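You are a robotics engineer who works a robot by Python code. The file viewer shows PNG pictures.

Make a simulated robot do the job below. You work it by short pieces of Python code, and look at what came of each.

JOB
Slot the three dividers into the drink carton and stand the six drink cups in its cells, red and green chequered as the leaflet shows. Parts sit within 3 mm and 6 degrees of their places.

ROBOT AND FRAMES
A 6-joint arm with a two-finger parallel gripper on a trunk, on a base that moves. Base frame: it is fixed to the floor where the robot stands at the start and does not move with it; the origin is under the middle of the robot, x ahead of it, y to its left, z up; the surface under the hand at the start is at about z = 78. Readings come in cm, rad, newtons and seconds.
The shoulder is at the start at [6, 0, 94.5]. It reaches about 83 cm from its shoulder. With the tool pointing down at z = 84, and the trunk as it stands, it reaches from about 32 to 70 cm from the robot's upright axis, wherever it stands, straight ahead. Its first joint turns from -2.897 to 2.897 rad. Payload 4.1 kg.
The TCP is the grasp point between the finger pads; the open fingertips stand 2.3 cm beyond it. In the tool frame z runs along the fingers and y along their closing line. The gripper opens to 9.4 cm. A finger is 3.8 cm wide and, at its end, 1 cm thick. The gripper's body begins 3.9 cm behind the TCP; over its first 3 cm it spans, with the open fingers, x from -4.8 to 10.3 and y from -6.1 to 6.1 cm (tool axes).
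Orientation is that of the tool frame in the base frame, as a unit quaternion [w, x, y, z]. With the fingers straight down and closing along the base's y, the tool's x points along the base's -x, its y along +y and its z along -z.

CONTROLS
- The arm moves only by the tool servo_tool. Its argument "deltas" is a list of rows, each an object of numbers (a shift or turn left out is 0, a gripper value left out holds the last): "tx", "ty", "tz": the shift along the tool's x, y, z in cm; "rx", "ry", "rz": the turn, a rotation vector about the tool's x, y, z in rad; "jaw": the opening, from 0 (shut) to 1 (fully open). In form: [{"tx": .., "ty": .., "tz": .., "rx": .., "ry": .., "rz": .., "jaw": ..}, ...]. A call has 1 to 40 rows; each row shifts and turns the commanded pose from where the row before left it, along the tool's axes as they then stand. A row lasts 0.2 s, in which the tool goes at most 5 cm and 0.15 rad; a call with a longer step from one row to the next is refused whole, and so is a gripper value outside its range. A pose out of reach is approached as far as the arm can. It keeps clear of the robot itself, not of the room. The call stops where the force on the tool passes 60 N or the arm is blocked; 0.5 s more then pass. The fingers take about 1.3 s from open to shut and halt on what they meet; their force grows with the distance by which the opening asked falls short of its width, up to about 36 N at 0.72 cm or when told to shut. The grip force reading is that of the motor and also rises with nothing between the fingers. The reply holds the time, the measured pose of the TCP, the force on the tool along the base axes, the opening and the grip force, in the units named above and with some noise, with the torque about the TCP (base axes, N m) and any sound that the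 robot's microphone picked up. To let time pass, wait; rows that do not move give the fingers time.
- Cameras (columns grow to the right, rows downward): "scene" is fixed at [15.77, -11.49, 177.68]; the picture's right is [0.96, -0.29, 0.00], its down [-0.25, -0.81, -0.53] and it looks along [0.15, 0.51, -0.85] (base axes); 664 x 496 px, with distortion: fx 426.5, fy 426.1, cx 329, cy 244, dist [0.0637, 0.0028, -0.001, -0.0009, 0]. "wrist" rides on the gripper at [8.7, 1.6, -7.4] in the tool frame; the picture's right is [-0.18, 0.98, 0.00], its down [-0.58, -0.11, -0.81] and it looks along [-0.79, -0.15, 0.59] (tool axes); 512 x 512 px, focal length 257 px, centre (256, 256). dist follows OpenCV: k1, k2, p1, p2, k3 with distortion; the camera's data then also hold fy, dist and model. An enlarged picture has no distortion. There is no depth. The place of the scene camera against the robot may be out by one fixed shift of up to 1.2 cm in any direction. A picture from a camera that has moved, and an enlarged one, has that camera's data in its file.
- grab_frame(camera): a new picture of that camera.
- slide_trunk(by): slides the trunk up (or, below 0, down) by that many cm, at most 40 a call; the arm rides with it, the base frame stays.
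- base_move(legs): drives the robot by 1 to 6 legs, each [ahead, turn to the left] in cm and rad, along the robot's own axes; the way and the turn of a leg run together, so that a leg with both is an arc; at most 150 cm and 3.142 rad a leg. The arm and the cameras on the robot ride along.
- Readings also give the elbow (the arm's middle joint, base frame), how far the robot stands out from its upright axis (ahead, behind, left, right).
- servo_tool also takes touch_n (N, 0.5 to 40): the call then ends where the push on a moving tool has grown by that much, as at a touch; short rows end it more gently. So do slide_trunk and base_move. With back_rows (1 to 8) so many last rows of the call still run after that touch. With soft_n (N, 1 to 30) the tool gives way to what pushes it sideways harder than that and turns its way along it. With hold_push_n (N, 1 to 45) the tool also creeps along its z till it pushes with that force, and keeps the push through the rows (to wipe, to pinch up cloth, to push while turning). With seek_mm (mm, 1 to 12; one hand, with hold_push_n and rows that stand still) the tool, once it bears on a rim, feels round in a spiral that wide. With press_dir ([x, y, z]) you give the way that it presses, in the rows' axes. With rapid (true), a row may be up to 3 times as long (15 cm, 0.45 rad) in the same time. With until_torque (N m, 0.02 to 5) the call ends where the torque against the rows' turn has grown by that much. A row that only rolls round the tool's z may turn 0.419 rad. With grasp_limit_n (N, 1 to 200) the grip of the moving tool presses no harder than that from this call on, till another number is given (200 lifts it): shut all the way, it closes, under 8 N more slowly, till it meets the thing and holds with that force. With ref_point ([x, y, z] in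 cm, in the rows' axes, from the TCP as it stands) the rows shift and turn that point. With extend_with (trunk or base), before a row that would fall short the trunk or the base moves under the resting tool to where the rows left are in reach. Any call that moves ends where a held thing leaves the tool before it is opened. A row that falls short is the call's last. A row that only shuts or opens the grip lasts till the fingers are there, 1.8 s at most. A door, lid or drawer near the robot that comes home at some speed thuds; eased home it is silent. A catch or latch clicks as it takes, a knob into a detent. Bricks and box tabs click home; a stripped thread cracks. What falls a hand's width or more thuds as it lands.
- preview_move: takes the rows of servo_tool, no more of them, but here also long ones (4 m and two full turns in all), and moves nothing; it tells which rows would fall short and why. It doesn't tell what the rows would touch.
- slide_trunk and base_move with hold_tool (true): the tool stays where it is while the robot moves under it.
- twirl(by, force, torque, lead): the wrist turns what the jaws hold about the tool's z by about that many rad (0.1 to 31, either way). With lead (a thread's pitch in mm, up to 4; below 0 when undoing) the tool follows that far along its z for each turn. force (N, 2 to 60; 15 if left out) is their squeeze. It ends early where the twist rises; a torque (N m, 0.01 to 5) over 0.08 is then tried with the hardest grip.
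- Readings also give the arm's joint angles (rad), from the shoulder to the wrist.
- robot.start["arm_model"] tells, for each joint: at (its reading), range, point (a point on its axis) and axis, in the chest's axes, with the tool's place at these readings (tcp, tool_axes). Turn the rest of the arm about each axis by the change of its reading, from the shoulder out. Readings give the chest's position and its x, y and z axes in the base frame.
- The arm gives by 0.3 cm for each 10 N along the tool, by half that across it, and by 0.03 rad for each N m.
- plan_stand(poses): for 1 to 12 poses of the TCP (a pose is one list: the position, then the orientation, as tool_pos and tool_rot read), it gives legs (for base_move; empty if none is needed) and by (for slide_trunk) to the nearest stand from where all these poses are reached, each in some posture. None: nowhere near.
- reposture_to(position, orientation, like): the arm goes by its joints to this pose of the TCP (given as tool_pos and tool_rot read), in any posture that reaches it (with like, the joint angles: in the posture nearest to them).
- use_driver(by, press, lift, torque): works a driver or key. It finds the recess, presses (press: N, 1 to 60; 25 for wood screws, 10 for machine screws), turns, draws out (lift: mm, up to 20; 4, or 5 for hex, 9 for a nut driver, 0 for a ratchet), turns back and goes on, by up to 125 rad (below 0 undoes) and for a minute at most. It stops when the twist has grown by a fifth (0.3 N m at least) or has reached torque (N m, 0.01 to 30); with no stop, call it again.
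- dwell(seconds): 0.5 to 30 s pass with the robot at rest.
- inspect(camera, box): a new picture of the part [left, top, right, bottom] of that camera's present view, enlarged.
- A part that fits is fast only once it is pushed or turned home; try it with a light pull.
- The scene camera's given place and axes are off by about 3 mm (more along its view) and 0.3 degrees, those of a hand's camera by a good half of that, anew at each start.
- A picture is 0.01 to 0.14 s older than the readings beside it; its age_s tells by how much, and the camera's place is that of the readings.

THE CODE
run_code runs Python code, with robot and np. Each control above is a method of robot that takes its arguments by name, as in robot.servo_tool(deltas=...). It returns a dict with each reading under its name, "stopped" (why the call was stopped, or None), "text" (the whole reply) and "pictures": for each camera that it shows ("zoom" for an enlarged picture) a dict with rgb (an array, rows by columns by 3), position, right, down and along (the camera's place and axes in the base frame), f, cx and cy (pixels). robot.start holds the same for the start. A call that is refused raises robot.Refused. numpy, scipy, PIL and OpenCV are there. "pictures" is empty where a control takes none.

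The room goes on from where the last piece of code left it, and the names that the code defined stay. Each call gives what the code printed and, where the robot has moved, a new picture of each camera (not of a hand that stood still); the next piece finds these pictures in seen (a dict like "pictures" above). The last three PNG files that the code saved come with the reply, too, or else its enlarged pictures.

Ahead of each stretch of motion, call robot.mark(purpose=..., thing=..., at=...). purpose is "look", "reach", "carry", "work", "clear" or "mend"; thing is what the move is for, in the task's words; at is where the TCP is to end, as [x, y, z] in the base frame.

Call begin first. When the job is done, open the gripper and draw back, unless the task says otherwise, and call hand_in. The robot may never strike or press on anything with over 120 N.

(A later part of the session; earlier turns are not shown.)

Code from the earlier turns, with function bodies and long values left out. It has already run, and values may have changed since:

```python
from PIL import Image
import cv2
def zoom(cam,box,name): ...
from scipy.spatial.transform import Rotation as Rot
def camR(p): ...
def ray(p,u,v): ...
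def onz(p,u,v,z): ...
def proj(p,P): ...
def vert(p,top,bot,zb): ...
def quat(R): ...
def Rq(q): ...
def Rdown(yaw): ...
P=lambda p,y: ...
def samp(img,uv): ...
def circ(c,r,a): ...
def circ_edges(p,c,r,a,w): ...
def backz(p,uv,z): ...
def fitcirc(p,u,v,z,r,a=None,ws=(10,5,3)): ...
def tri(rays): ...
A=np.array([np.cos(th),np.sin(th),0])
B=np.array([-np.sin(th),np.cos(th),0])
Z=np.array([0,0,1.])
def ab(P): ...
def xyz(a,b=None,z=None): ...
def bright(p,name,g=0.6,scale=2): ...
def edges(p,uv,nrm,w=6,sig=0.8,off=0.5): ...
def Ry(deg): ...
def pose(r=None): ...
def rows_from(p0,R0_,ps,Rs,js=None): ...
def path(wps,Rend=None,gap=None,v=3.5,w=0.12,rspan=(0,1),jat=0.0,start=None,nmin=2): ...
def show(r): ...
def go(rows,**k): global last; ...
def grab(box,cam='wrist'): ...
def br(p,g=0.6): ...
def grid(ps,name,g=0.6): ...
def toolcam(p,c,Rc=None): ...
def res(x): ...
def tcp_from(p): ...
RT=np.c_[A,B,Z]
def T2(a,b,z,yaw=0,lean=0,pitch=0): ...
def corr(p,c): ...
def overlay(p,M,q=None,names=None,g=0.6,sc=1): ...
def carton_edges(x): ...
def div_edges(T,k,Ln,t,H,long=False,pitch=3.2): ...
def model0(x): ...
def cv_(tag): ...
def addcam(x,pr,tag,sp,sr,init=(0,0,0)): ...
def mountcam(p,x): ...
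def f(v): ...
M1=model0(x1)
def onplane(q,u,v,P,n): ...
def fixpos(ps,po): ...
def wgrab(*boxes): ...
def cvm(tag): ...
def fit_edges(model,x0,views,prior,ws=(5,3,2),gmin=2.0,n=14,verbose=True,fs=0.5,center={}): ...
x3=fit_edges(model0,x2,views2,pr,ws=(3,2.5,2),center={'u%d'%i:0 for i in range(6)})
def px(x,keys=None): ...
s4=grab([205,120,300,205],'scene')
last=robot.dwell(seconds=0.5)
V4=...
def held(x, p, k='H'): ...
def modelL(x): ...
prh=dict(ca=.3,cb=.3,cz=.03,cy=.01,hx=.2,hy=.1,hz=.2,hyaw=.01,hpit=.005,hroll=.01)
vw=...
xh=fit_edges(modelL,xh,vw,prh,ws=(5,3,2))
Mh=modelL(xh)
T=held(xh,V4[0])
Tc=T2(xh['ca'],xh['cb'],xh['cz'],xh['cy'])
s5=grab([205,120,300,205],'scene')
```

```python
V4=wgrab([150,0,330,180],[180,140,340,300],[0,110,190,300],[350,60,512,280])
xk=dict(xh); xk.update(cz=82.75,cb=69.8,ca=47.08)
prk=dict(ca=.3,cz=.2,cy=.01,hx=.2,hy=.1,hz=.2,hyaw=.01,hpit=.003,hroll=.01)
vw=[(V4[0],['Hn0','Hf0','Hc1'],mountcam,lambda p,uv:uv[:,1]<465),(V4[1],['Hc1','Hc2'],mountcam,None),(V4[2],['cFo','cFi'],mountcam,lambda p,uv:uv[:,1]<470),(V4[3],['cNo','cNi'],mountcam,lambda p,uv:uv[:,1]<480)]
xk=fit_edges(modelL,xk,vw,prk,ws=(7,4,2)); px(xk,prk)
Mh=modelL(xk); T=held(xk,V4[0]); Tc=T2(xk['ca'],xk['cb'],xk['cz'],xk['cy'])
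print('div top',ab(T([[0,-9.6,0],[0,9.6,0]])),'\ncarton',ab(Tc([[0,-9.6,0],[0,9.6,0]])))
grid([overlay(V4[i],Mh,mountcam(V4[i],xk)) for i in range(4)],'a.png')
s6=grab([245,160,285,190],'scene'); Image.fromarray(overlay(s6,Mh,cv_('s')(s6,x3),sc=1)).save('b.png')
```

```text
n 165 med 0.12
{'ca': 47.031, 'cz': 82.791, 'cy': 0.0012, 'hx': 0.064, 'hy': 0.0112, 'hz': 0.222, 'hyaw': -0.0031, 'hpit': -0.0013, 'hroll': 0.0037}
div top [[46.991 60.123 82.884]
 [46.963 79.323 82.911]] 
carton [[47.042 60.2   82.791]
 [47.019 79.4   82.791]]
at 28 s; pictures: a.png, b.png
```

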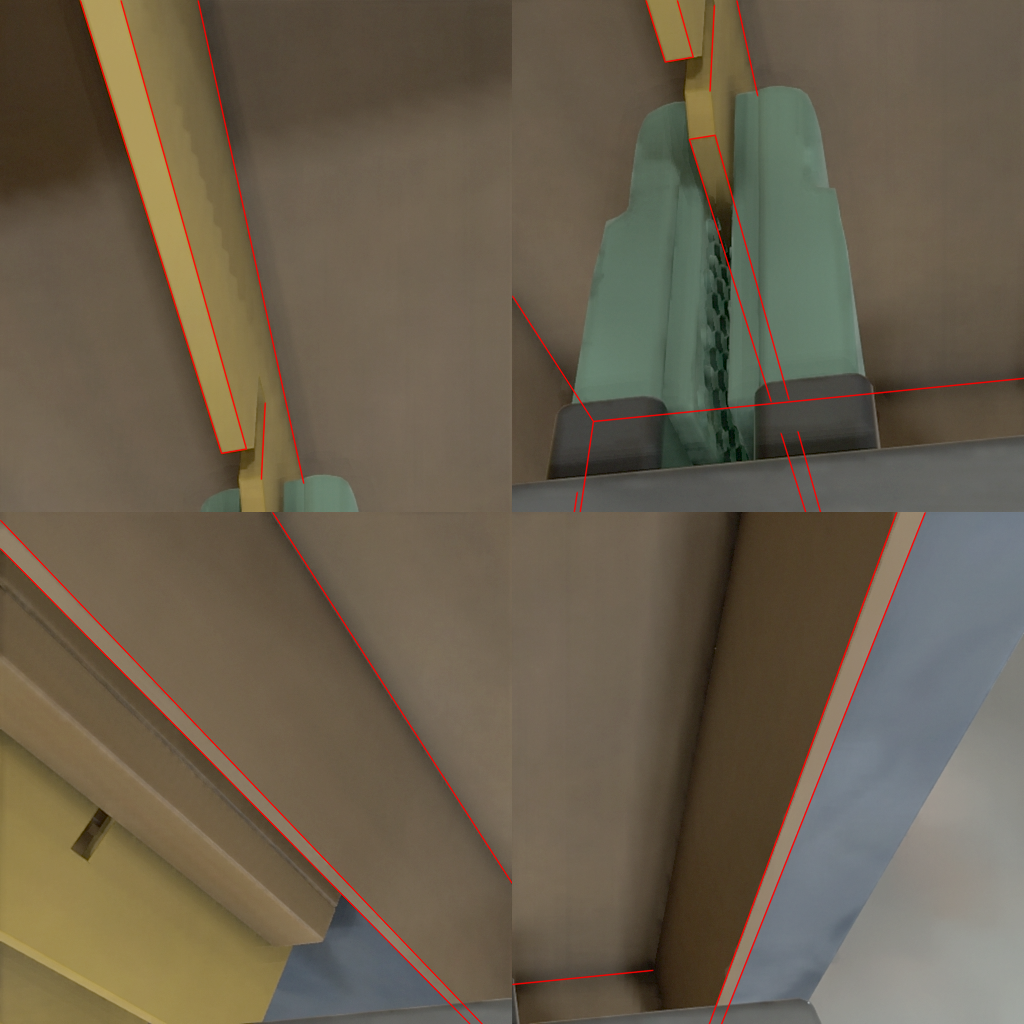

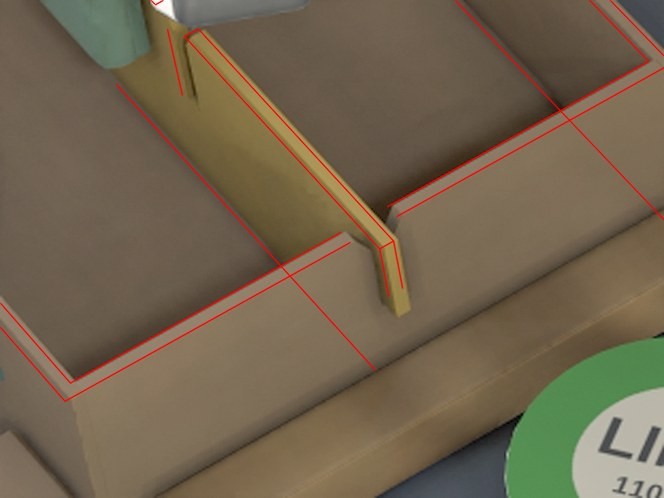

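```python
def Rtilt(yaw,ta=0,tb=0):
    zt=np.radians(ta)*A+np.radians(tb)*B
    return Rot.from_rotvec(np.cross(-Z,zt)).as_matrix()@Ry(yaw)
cmd=[xyz(47.05,69.81,83.1),Rtilt(89.83,0.25,0.08)]
def apply(c,rows):
    p,R=c; out=[(p,R)]
    for d in rows:
        p=p+R@np.array([d.get('tx',0),d.get('ty',0),d.get('tz',0)]); R=R@Rot.from_rotvec([d.get('rx',0),d.get('ry',0),d.get('rz',0)]).as_matrix(); out.append((p,R))
    return out
def go(rows,blend=0.3,**k):
    global last,cmd
    tr=apply(cmd,rows)
    last=robot.servo_tool(deltas=rows,**k); show(last)
    pm,Rm=pose()
    if last['stopped']:
        best=None
        for (p0,_),(p1,R1) in zip(tr[:-1],tr[1:]):
            d=p1-p0; t=np.clip((pm-p0)@d/max(d@d,1e-12),0,1); q=p0+t*d; e=np.linalg.norm(q-pm)
            if best is None or e<best[0]: best=(e,q,R1)
        cmd=[best[1],best[2]]
    else:
        p,R=tr[-1]
        if any(abs(d.get(a,0))>0 for d in rows for a in ('tx','ty','tz')):
            p=p+blend*(pm-p); R=Rot.from_rotvec(blend*Rot.from_matrix(Rm@R.T).as_rotvec()).as_matrix()@R
        cmd=[p,R]
    return last
def mv(wps,Rend=None,settle=0,**k):
    kw={a:k.pop(a) for a in ('touch_n','grasp_limit_n','soft_n') if a in k}
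    return go(path(wps,Rend,start=cmd,**k)+[{'tx':0.}]*settle,**kw)
def show(r):
    p,R=pose(r); e=Rot.from_matrix(R@Ry(0).T).as_euler('ZYX',degrees=True); zt=RT.T@R[:,2]
    print('t',r['time_s'],'STOP '+r['stopped'][:70] if r['stopped'] else '','abz',ab(p).round(2),'yaw %.2f'%e[0],'tilt',np.degrees(zt[:2]).round(2),'F',ab(r['force']).round(1),'T',ab(r['wrist_torque']).round(2),'gap',r['finger_gap'],r['finger_force'])
    ex=[l for l in r['text'].split('\n') if l.split(':')[0] not in ('time_s','tool_pos','tool_rot','force','wrist_torque','finger_gap','finger_force','joint angles','elbow','trunk travel left (down, up)','robot x, y, heading','stands out','chest position','chest axes',"joints allow a turn about the tool's z of") and not l.startswith('stopped')]
    if ex: print('  ',ex)
robot.mark(purpose='clear',thing='long divider',at=list(xyz(47.05,69.81,86.8)))
go([{'jaw':2.2/9.4}])
robot.mark(purpose='reach',thing='first short divider',at=list(xyz(60.3,72.32,83.55)))
mv([(47.05,69.81,85.6),(49.5,70.3,87.3),(58,71.9,87.6),(60.29,72.32,86.0),(60.29,72.32,83.55)],Ry(90.2),v=2.4,settle=1)
V5=wgrab([150,0,330,180],[180,100,340,260],[300,0,512,212],[330,120,512,300])
grid([overlay(p,model0(x3),mountcam(p,x3),names=[k for k in M1 if k[0] in 'cS']) for p in V5],'a.png')
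```

```text
t 28.4  abz [46.98 69.8  83.1 ] yaw 89.81 tilt [0.28 0.19] F [-0.1  0.4  0.5] T [0.   0.01 0.01] gap 2.21 0.0
   ['mean force: [0.05, -0.31, 0.23]']
t 30.9  abz [60.34 72.38 83.49] yaw 90.47 tilt [-0.12 -0.22] F [-1.   0.7  0.2] T [ 0.    0.03 -0.02] gap 2.21 0.1
at 31 s; pictures: scene, wrist, a.png
```

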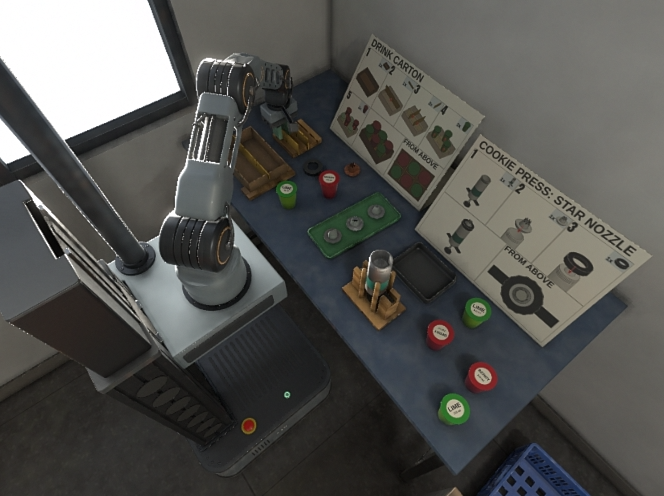

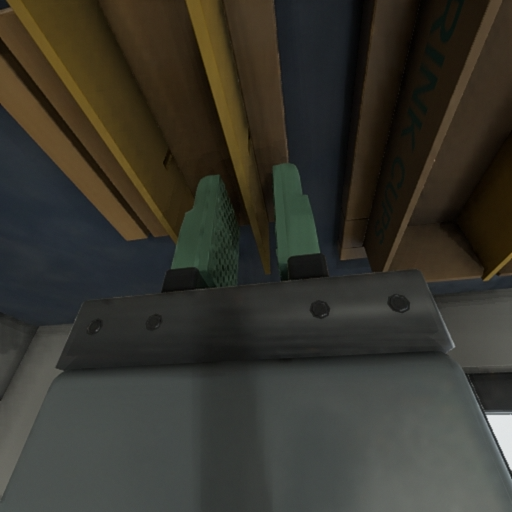

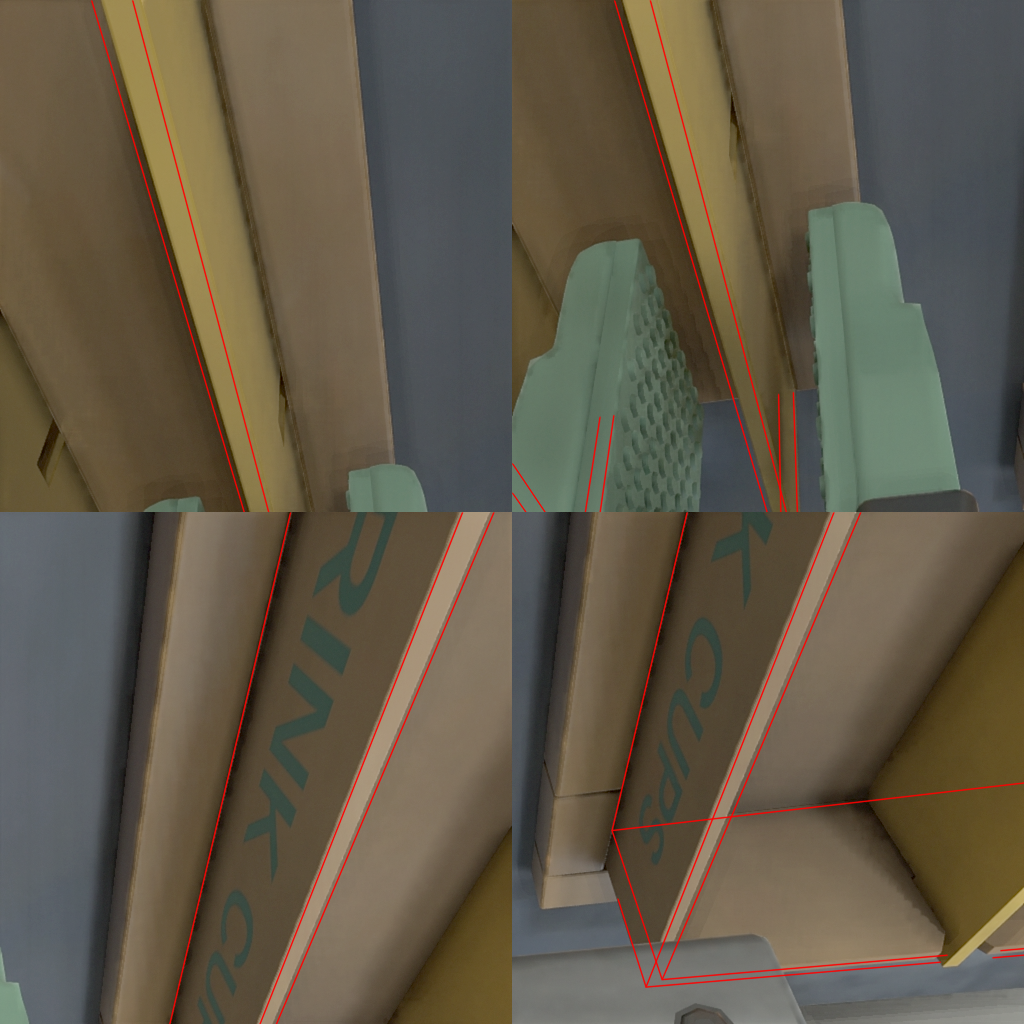

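```python
def modelS(k):
    def m(x):
        M=carton_edges(x); T=T2(x[k+'a'],x[k+'b'],x['dz'],x[k+'y'],x[k+'l']); M.update(div_edges(T,'S',12.3,0.3,4.5))
        M['Ssl1']=T([[-.15,-.2,-2.3],[-.15,-.2,-3.0]]); M['Ssl2']=T([[-.15,.2,-2.3],[-.15,.2,-3.0]]); return M
    return m
def inhand_pre(k):
    V=wgrab([150,0,330,180],[210,150,320,260],[230,220,300,290])
    x=dict(x3); x[k+'a']-=0.04
    pr_={k+'a':.2,k+'b':.2,'dz':.04,k+'y':.005}
    x=fit_edges(modelS(k),x,[(V[0],['Sn0','Sf0'],mountcam,None),(V[1],['Sn0','Sf0'],mountcam,None),(V[2],['Sn0','Sf0','SeL','SvnL'],mountcam,None)],pr_,ws=(7,4,2)); px(x,pr_)
    grid([overlay(p,modelS(k)(x),mountcam(p,x),names=['Sn0','Sf0','SeL','SvnL','Ssl1','Ssl2']) for p in V[1:]],'b.png')
    T=T2(x[k+'a'],x[k+'b'],x['dz'],x[k+'y']); p,R=pose(); print('in tool: top centre',R.T@(T([0,0,0])-p),'slot mouth',R.T@(T([0,0,-4.5])-p))
    return x
xs1=inhand_pre('S1')
go([{'jaw':0.0}])
gS1=pose(); T=T2(xs1['S1a'],xs1['S1b'],xs1['dz'],xs1['S1y']); print('after grip',gS1[1].T@(T([0,0,0])-gS1[0]),gS1[1].T@(T([0,0,-4.5])-gS1[0]))
robot.mark(purpose='carry',thing='first short divider',at=list(xyz(49.55,73.0,83.0)))
c=ab(cmd[0])
mv([(c[0],c[1],87.3),(58.6,72.45,89.8),(51.5,72.9,89.8),(49.56,72.99,88.3)],Ry(0.15),v=2.4,rspan=(0.3,0.92),settle=2)
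V6=wgrab([150,0,330,180],[180,90,340,250],[0,60,220,280],[290,40,512,262])
grid(V6,'a.png')
```

```text
2Sf0:14/-0.6 2SvnL:42/-0.9
n 163 med 0.38
{'dz': 83.267, 'S1a': 60.234, 'S1b': 69.769, 'S1y': 0.0031}
in tool: top centre [2.608 0.127 0.233] slot mouth [2.591 0.117 4.733]
t 32.3  abz [60.25 72.38 83.58] yaw 90.13 tilt [-0.12 -0.22] F [-0.2 -0.3  1. ] T [-0.01  0.01 -0.05] gap 0.19 35.7
   ['mean force: [-0.38, -0.2, 0.17]']
after grip [2.609 0.025 0.323] [2.592 0.015 4.823]
t 36.6  abz [49.62 73.02 88.33] yaw 0.12 tilt [ 0.3  -0.29] F [-1.3  0.4  0.2] T [-0.02 -0.   -0.01] gap 0.19 35.5
   ['mean force: [0.1, -0.51, 0.1]']
at 37 s; pictures: scene, wrist, b.png, a.png
```

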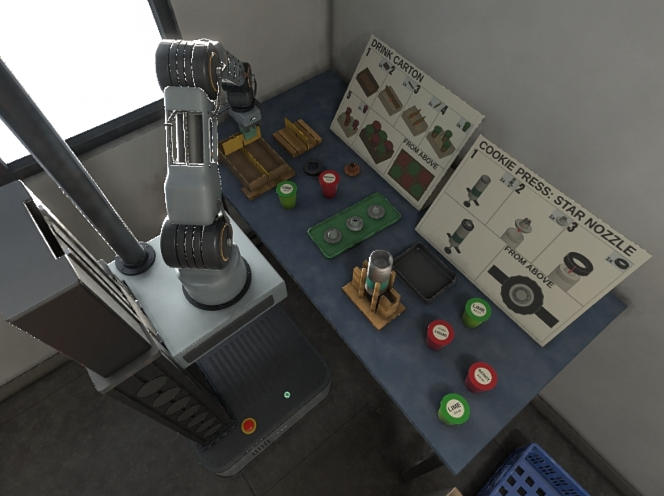

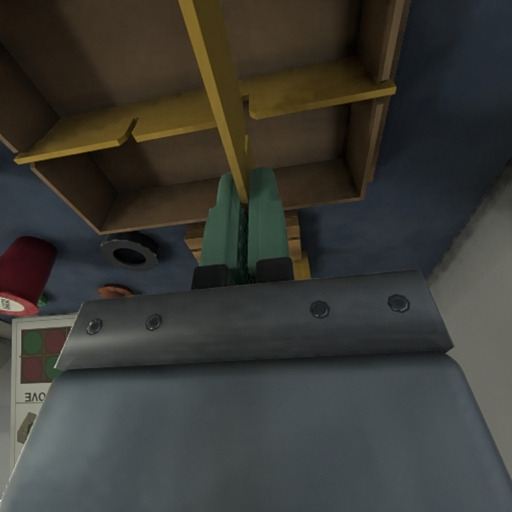

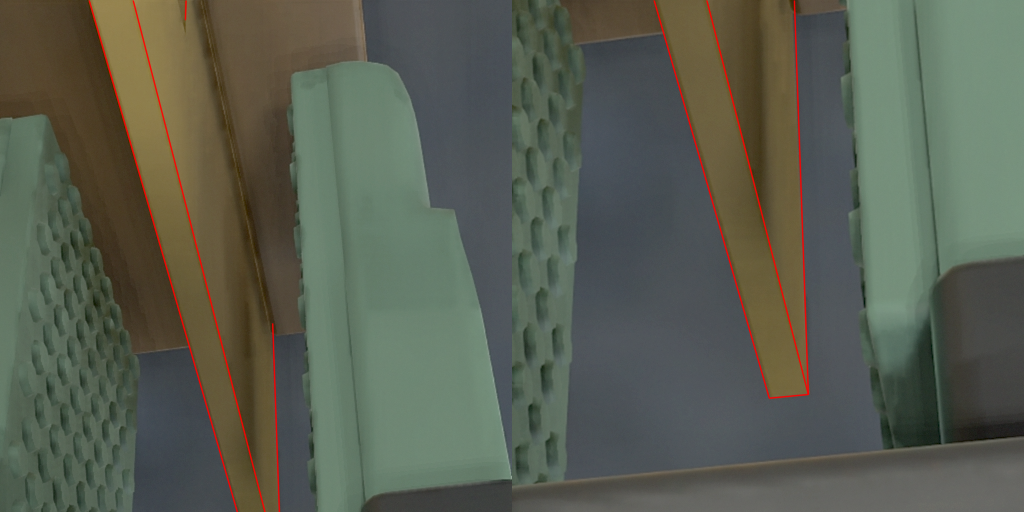

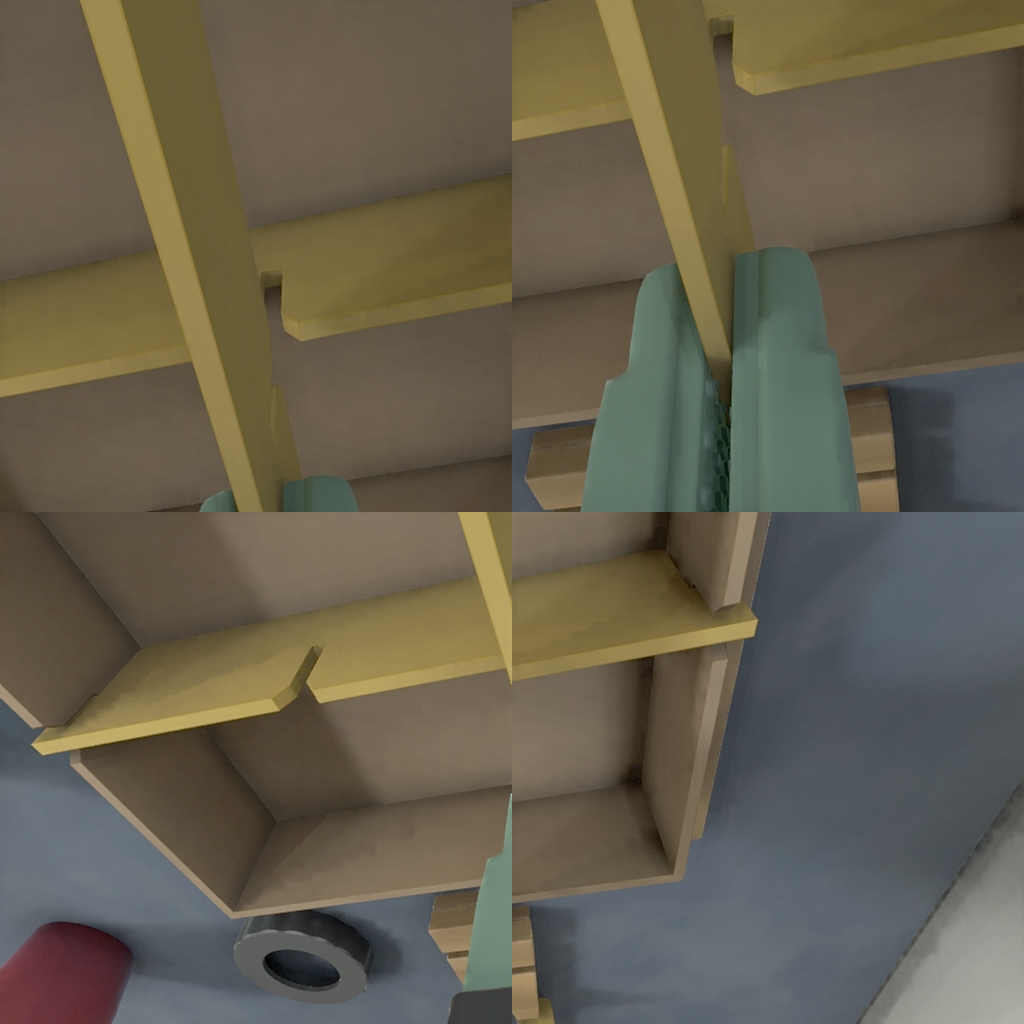

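```python
def modelH(V):
    def m(x):
        M=carton_edges(x); T=held(x,V[0]); M.update(div_edges(T,'H',12.3,0.3,4.5))
        M['Hbot1']=T([[-.15,-6,-4.5],[-.15,-.5,-4.5]]); M['Hbot2']=T([[-.15,.5,-4.5],[-.15,6,-4.5]])
        M['Hsl1']=T([[-.15,-.2,-2.3],[-.15,-.2,-4.2]]); M['Hsl2']=T([[-.15,.2,-2.3],[-.15,.2,-4.2]])
        TL=T2(x['La'],x['Lb'],x['cz']+x['Ldz'],x['Ly']); M.update(div_edges(TL,'L',20.4,0.3,4.5,True))
        for s,nm in ((-1,'R'),(1,'L')):
            for s2,n2 in ((-1,'r'),(1,'l')):
                M['Ls'+nm+n2]=TL([[-.15,s*3.2+s2*.19,-.35],[-.15,s*3.2+s2*.19,-2.25]])
        return M
    return m
V6=wgrab([150,0,330,180],[200,80,300,180],[0,60,220,280],[290,40,512,262],[330,0,450,120])
xa=dict(xh); xa.update(ca=47.04,cb=69.8,cz=82.76,cy=0.002,hx=2.61,hy=0.012,hz=0.27,hyaw=-0.003,hpit=0,hroll=0.004,La=47.0,Lb=69.78,Ldz=0.0,Ly=0.002)
pra=dict(ca=.3,cb=.3,cz=.1,cy=.01,hy=.05,hz=.05,hyaw=.005,hroll=.005,La=.3,Lb=.3,Ldz=.1,Ly=.01)
mH=modelH(V6)
vw=[(V6[0],['Hn0','Hf0','Hbot1'],mountcam,lambda p,uv:uv[:,1]<465),(V6[1],['LsLl','Ln2','Lf2'],mountcam,None),(V6[2],['cFo','cFi','cRof','cRif','Ln0','Lf0','Ln1','Lf1','LeR','LsRr'],mountcam,lambda p,uv:uv[:,0]<465),(V6[3],['cFo','cFi','cLof','cLif','Ln2','Lf2','LeL'],mountcam,None),(V6[4],['cLon','cLin','LeL'],mountcam,None)]
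xa=fit_edges(mH,xa,vw,pra,ws=(6,4,2)); px(xa,pra)
def report(x,V,side):
    T=held(x,V[0]); Tc=T2(x['ca'],x['cb'],x['cz'],x['cy']); TL=T2(x['La'],x['Lb'],x['cz']+x['Ldz'],x['Ly'])
    print('held bottom near/mid/far',ab(T([[0,-6.15,-4.5],[0,0,-4.5],[0,6.15,-4.5]])).round(2).tolist(),'top mid',ab(T([0,0,0])))
    print('long slot',ab(TL([0,side*3.2,0])),'carton mid',ab(Tc([0,side*3.2,0])),'tcp',ab(V[0]['tcp']))
report(xa,V6,1)
grid([overlay(V6[i],mH(xa),mountcam(V6[i],xa)) for i in range(4)],'a.png')
s6=grab([205,120,300,205],'scene'); Image.fromarray(overlay(s6,mH(xa),cv_('s')(s6,x3),sc=2)).save('b.png')
```

```text
2Ln1:9/2.0 2Lf1:9/2.2 2LeR:4/2.1 3Lf2:32/-1.3
n 499 med 0.2
{'ca': 47.124, 'cb': 69.819, 'cz': 82.818, 'cy': 0.0011, 'hy': -0.0161, 'hz': 0.269, 'hyaw': -0.0017, 'hroll': 0.0019, 'La': 47.021, 'Lb': 69.881, 'Ldz': -0.017, 'Ly': 0.0195}
held bottom near/mid/far [[40.88, 72.95, 83.52], [47.03, 72.98, 83.55], [53.18, 73.01, 83.58]] top mid [47.01  72.995 88.049]
long slot [46.958 73.081 82.801] carton mid [47.121 73.019 82.818] tcp [49.618 73.019 88.33 ]
at 37 s; pictures: a.png, b.png
```

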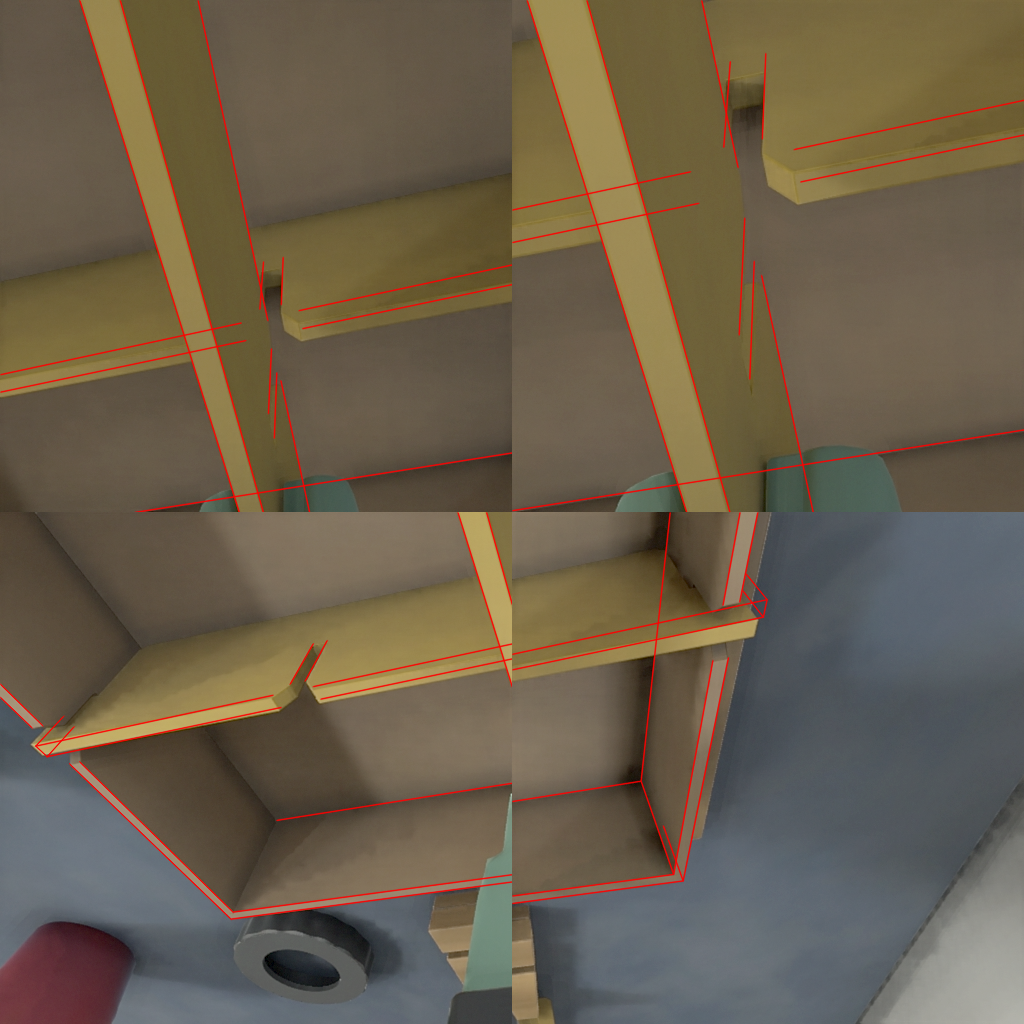

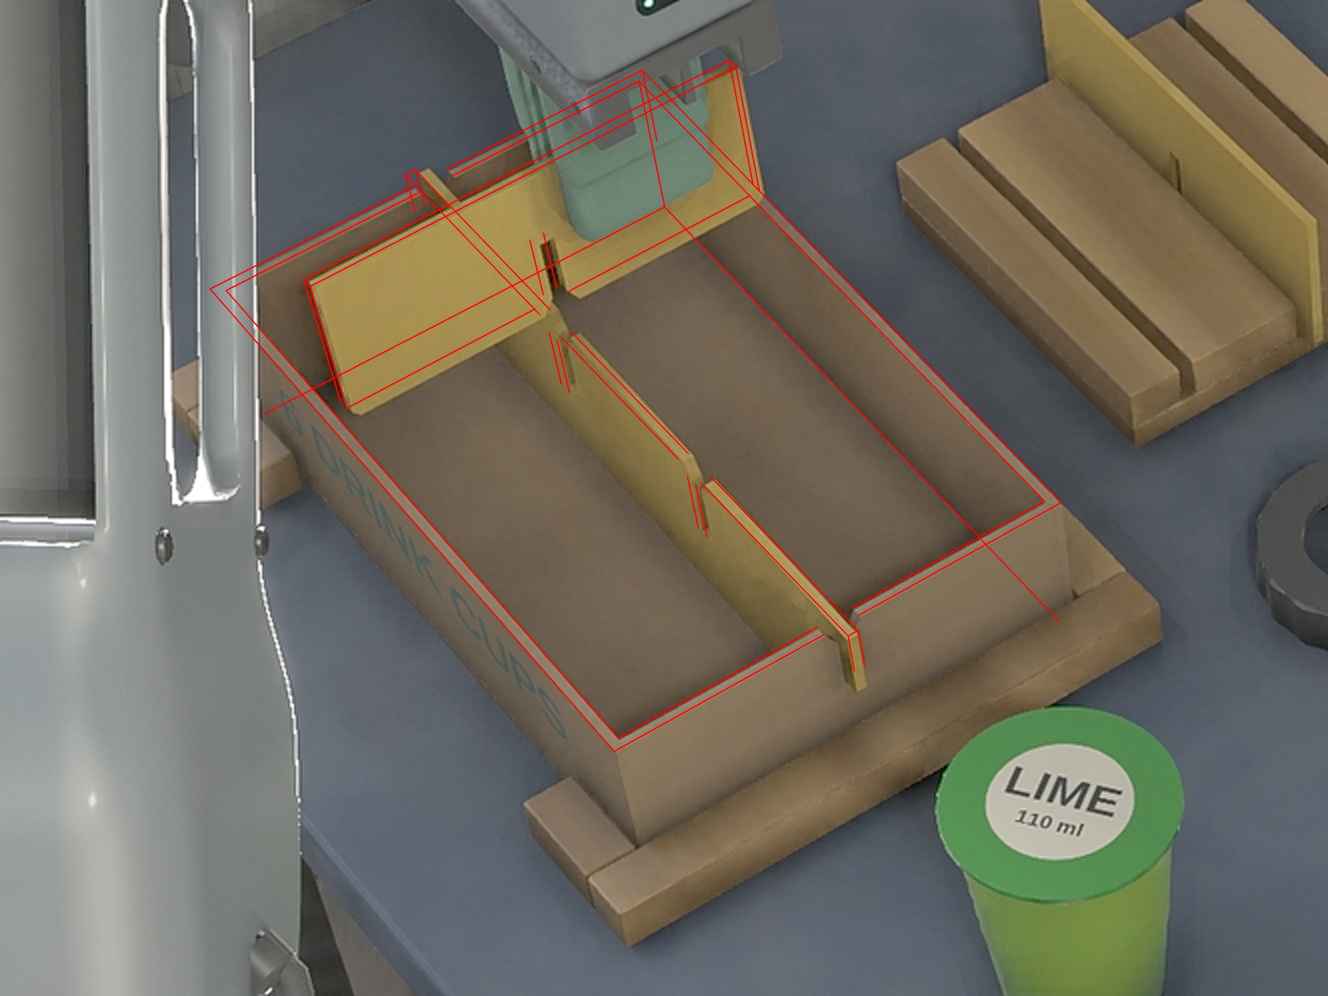

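```python
xa.update(La=47.12,Lb=69.82,Ly=0.001,Ldz=0)
xa=fit_edges(mH,xa,vw,pra,ws=(4,3,2)); px(xa,pra); report(xa,V6,1)
grid([overlay(V6[i],mH(xa),mountcam(V6[i],xa)) for i in range(4)],'a.png')
print(ab(cmd[0]))
```

```text
1Ln2:12/-0.8 2LsRr:11/-0.9 3LeL:4/1.6 4LeL:7/1.6
n 589 med 0.16
{'ca': 47.124, 'cb': 69.819, 'cz': 82.818, 'cy': 0.0011, 'hy': -0.0185, 'hz': 0.276, 'hyaw': -0.0015, 'hroll': 0.0017, 'La': 47.143, 'Lb': 69.83, 'Ldz': -0.0007, 'Ly': 0.0008}
held bottom near/mid/far [[40.88, 72.95, 83.51], [47.03, 72.98, 83.54], [53.18, 73.0, 83.57]] top mid [47.01  72.993 88.042]
long slot [47.141 73.03  82.818] carton mid [47.121 73.019 82.818] tcp [49.618 73.019 88.33 ]
[49.577 72.999 88.309]
at 37 s; pictures: a.png
```

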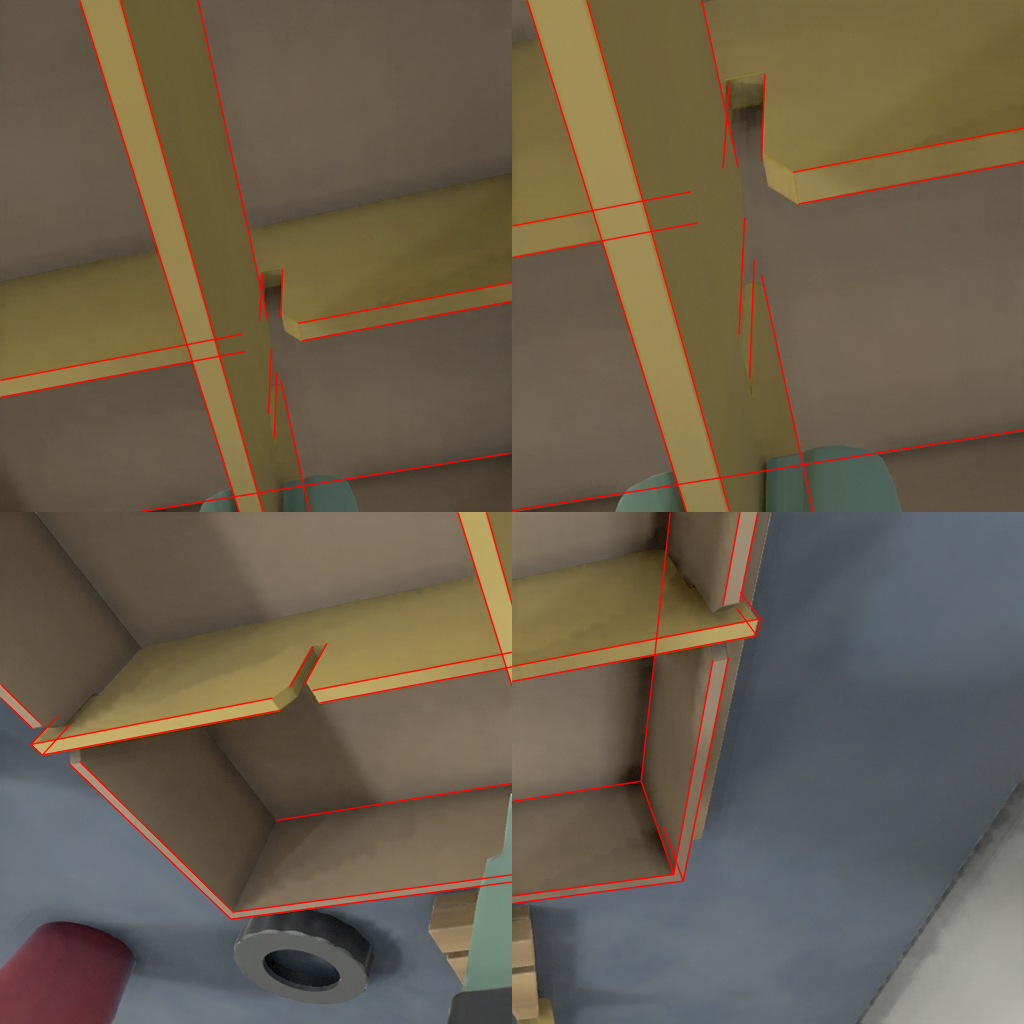

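```python
robot.mark(purpose='carry',thing='first short divider',at=list(xyz(49.72,73.02,83.1)))
mv([(49.71,73.02,87.7),(49.71,73.02,82.8)],Rtilt(0.05,0.15,0.0),v=0.5,rspan=(0,0.2),touch_n=7)
s5=grab([205,120,300,205],'scene'); bright(s5,'a.png')
```

```text
t 39.7  abz [49.85 73.03 83.03] yaw 0.23 tilt [-0.15 -0.2 ] F [ 0.6 -0.6  4.3] T [-0.01  0.3   0.1 ] gap 0.19 36.3
at 40 s; pictures: scene, wrist, a.png
```

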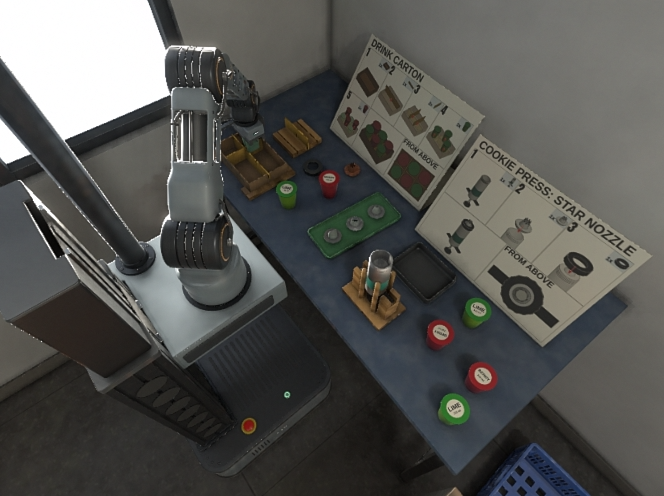

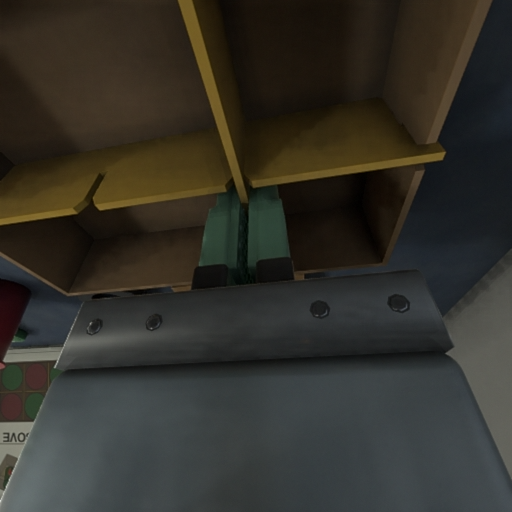

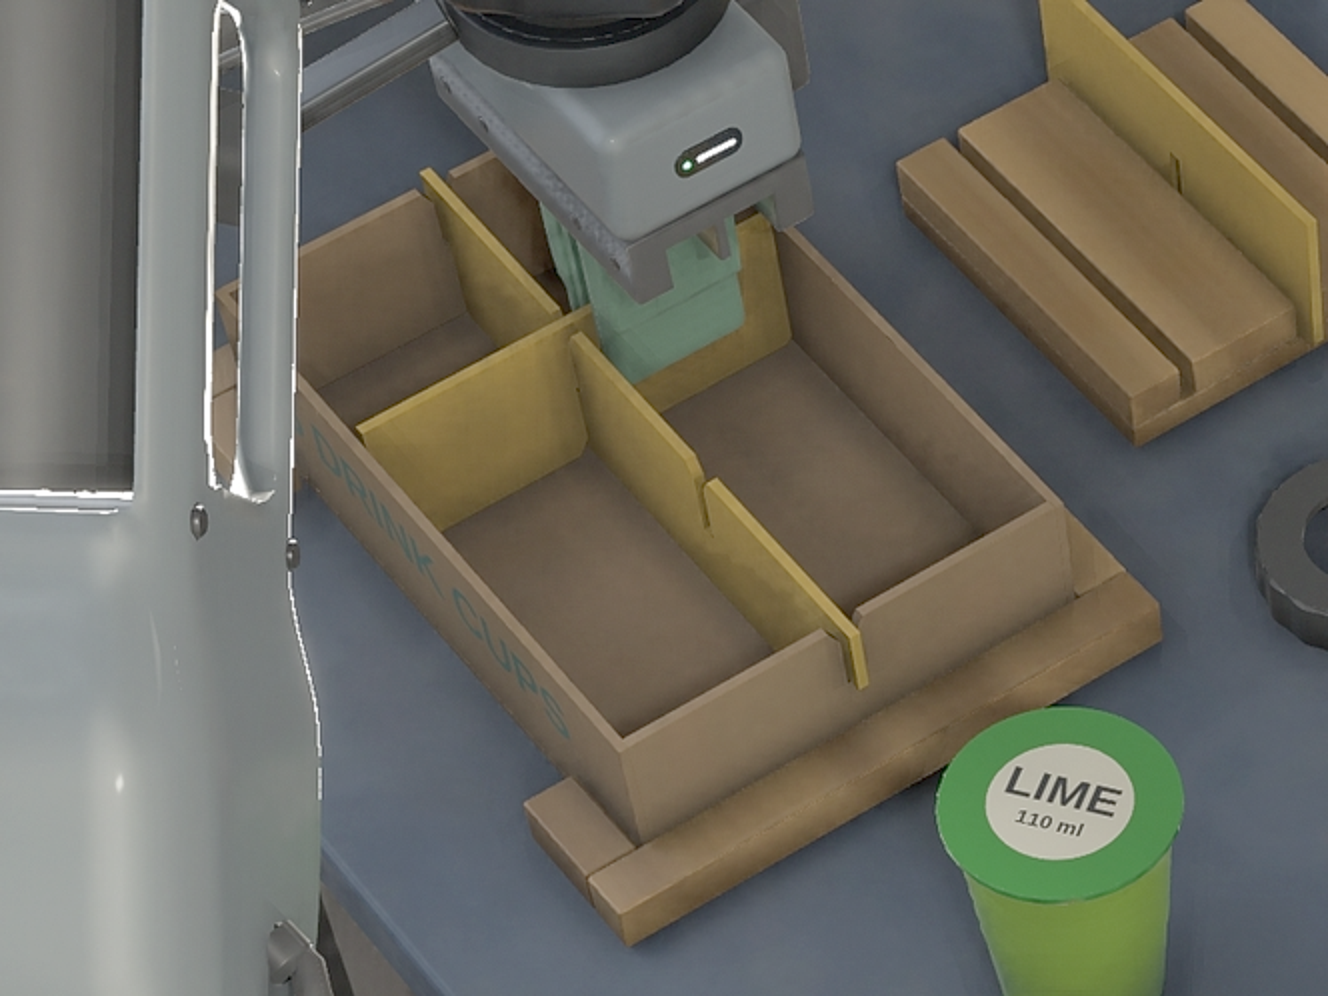

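```python
robot.mark(purpose='clear',thing='first short divider',at=list(xyz(49.75,73.02,86.8)))
go([{'jaw':2.2/9.4}])
c=ab(cmd[0])
robot.mark(purpose='reach',thing='second short divider',at=list(xyz(64.05,72.32,83.55)))
mv([(c[0],c[1],85.8),(52,72.9,87.4),(62,72.4,87.6),(64.04,72.3,86.0),(64.04,72.3,83.55)],Ry(90.15),v=2.4,w=0.135,rspan=(0.17,0.8),settle=1)
xs2=inhand_pre('S2')
```

```text
t 41.0  abz [49.84 73.06 83.02] yaw 0.23 tilt [-0.15 -0.2 ] F [-0.5 -0.   0.3] T [-0.01 -0.02 -0.02] gap 2.19 0.0
   ['mean force: [0.22, -0.17, 0.07]']
t 44.9  abz [64.21 72.21 83.54] yaw 90.06 tilt [0.03 0.16] F [ 0.1 -0.   0.2] T [-0.01 -0.02 -0.02] gap 2.19 0.1
2SvnL:42/-0.7
n 166 med 0.43
{'dz': 83.292, 'S2a': 64.125, 'S2b': 69.857, 'S2y': 0.0049}
in tool: top centre [2.358 0.084 0.241] slot mouth [2.371 0.087 4.741]
at 45 s; pictures: scene, wrist, b.png
```

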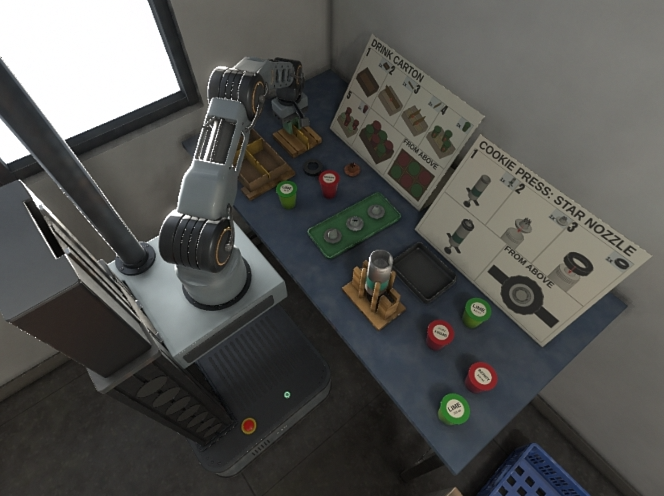

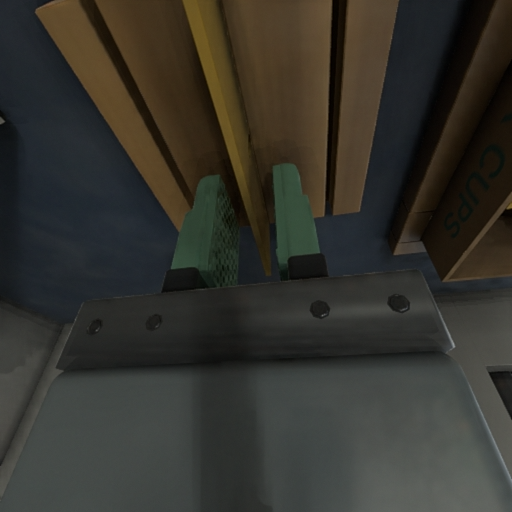

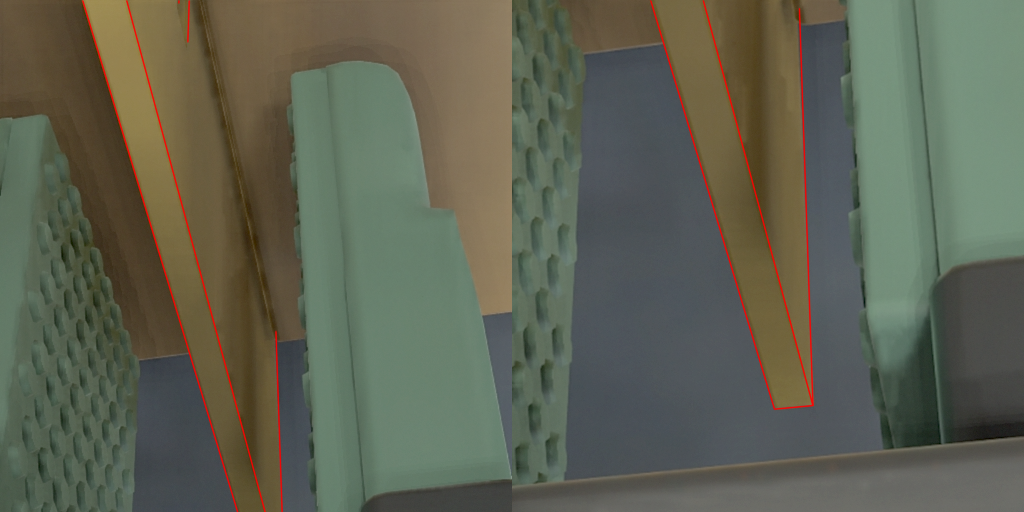

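```python
go([{'jaw':0.0}])
g_=pose(); T=T2(xs2['S2a'],xs2['S2b'],xs2['dz'],xs2['S2y']); ih=g_[1].T@(T([0,0,0])-g_[0]); print('after grip',ih)
robot.mark(purpose='carry',thing='second short divider',at=list(xyz(49.5,66.62,83.05)))
c=ab(cmd[0])
mv([(c[0],c[1],87.3),(62.2,71.6,89.8),(51.3,67.3,89.8),(49.47,66.62,88.3)],Rtilt(0.05,-0.1,0),v=2.4,w=0.135,rspan=(0.25,0.92),settle=2)
V7=wgrab([150,0,330,180],[200,80,300,180],[20,40,230,250],[290,20,512,242],[330,0,512,182])
mH=modelH(V7)
xb=dict(xa); xb.update(ca=47.17,La=47.19,hx=ih[0],hz=ih[2],hy=0)
grid([overlay(V7[i],mH(xb),mountcam(V7[i],xb)) for i in range(4)],'a.png')
```

```text
t 46.2  abz [64.11 72.09 83.44] yaw 90.06 tilt [0.03 0.16] F [-0.1 -0.2  0.4] T [0.04 0.01 0.  ] gap 0.23 35.5
   ['mean force: [-0.34, -0.1, 0.02]']
after grip [ 2.236 -0.016  0.142]
t 50.3  abz [49.34 66.62 88.24] yaw 0.12 tilt [-0.2   0.15] F [ 0.   0.  -0.3] T [-0.02  0.02  0.  ] gap 0.21 36.0
   ['mean force: [0.01, 0.17, -0.1]']
at 50 s; pictures: scene, wrist, a.png
```

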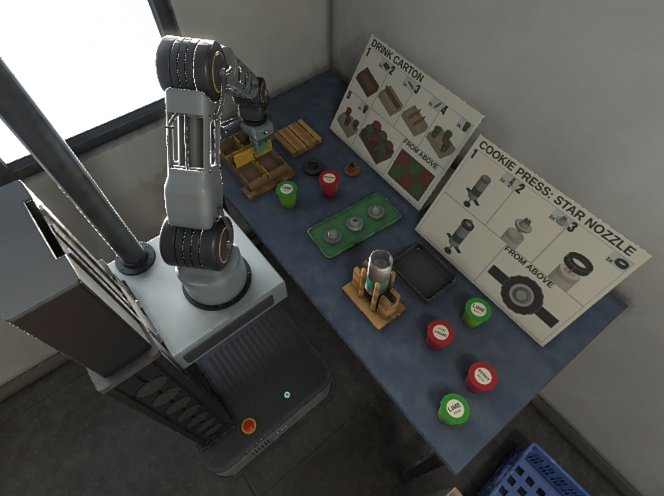

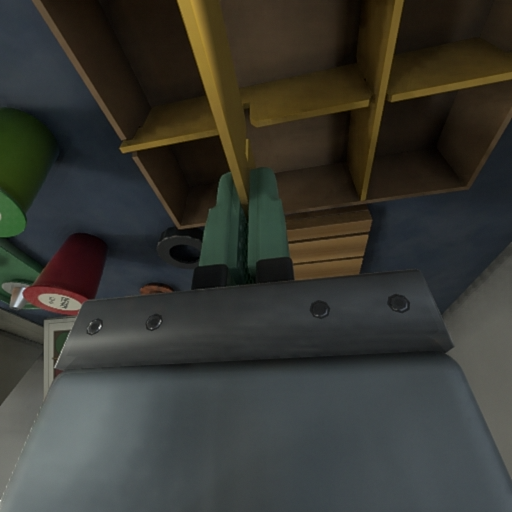

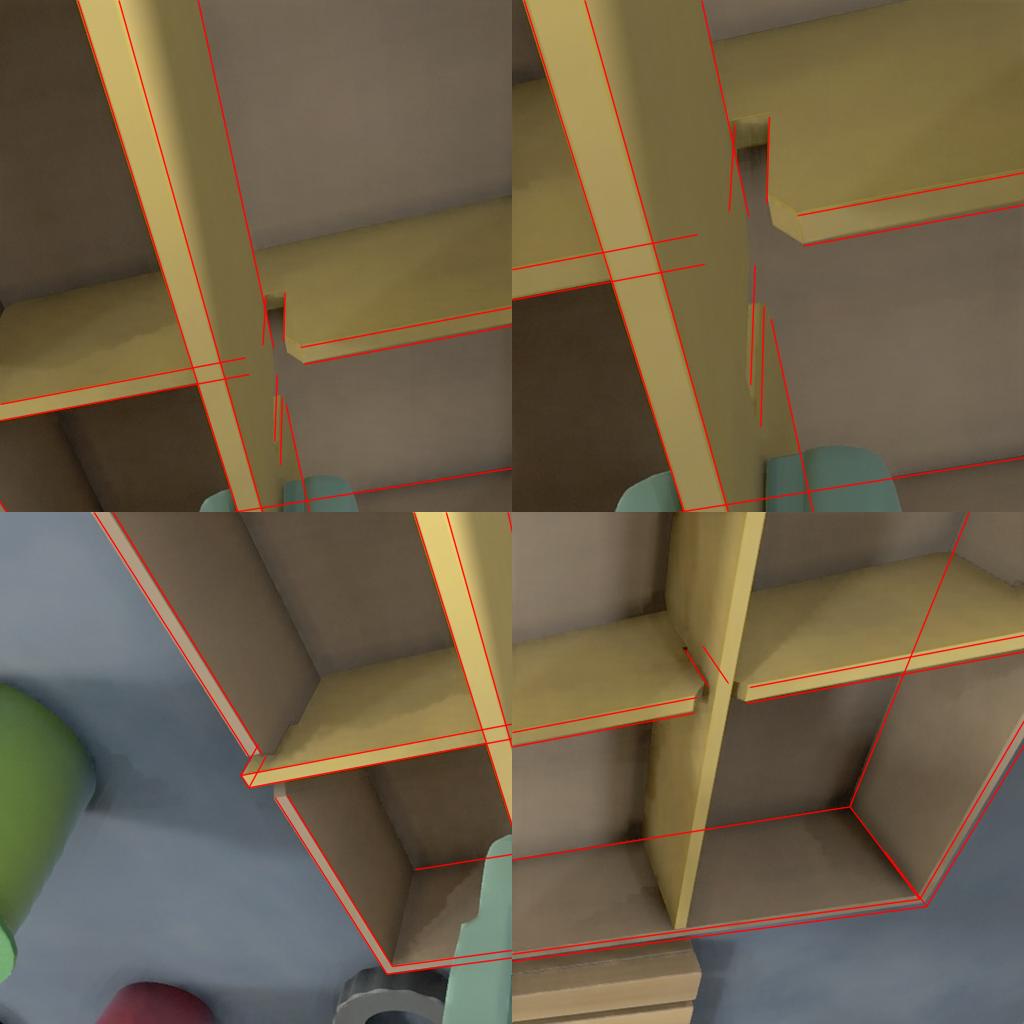

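```python
vw=[(V7[0],['Hn0','Hf0','Hbot1'],mountcam,lambda p,uv:uv[:,1]<465),(V7[1],['LsRl','Ln1','Lf1'],mountcam,None),(V7[2],['cRof','cRif','cRon','cRin','Ln0','Lf0','LeR'],mountcam,lambda p,uv:uv[:,0]<455),(V7[3],['cFo','cFi','cLof','cLif','Ln2','Lf2','Ln1','Lf1'],mountcam,None)]
xb=fit_edges(mH,xb,vw,pra,ws=(4,3,2)); px(xb,pra); report(xb,V7,-1)
s7=grab([235,135,295,180],'scene'); 
def crop(p,x,box,sc=4,M=None):
    im=overlay(p,M,mountcam(p,x),sc=sc,names=['Hsl1','Hsl2','Hbot1','Hbot2']) if M else cv2.resize(br(p),None,fx=sc,fy=sc,interpolation=cv2.INTER_CUBIC)
    l,t,r_,b=box; return im[t*sc:b*sc,l*sc:r_*sc]
Image.fromarray(np.hstack([crop(V6[1],xa,(200,180,290,440)),crop(V7[1],xb,(200,180,290,440))])).save('a.png')
Image.fromarray(overlay(s7,mH(xb),cv_('s')(s7,x3),sc=2)).save('b.png')
```

```text
1Ln1:16/-1.0 1Lf1:16/-0.8
n 569 med 0.14
{'ca': 47.122, 'cb': 69.749, 'cz': 82.759, 'cy': 0.005, 'hy': -0.0022, 'hz': 0.133, 'hyaw': -0.0022, 'hroll': 0.0031, 'La': 47.169, 'Lb': 69.827, 'Ldz': 0.0207, 'Ly': 0.0046}
held bottom near/mid/far [[40.94, 66.58, 83.64], [47.09, 66.61, 83.61], [53.24, 66.63, 83.59]] top mid [47.101 66.609 88.115]
long slot [47.184 66.627 82.78 ] carton mid [47.139 66.549 82.759] tcp [49.338 66.615 88.24 ]
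at 50 s; pictures: a.png, b.png
```

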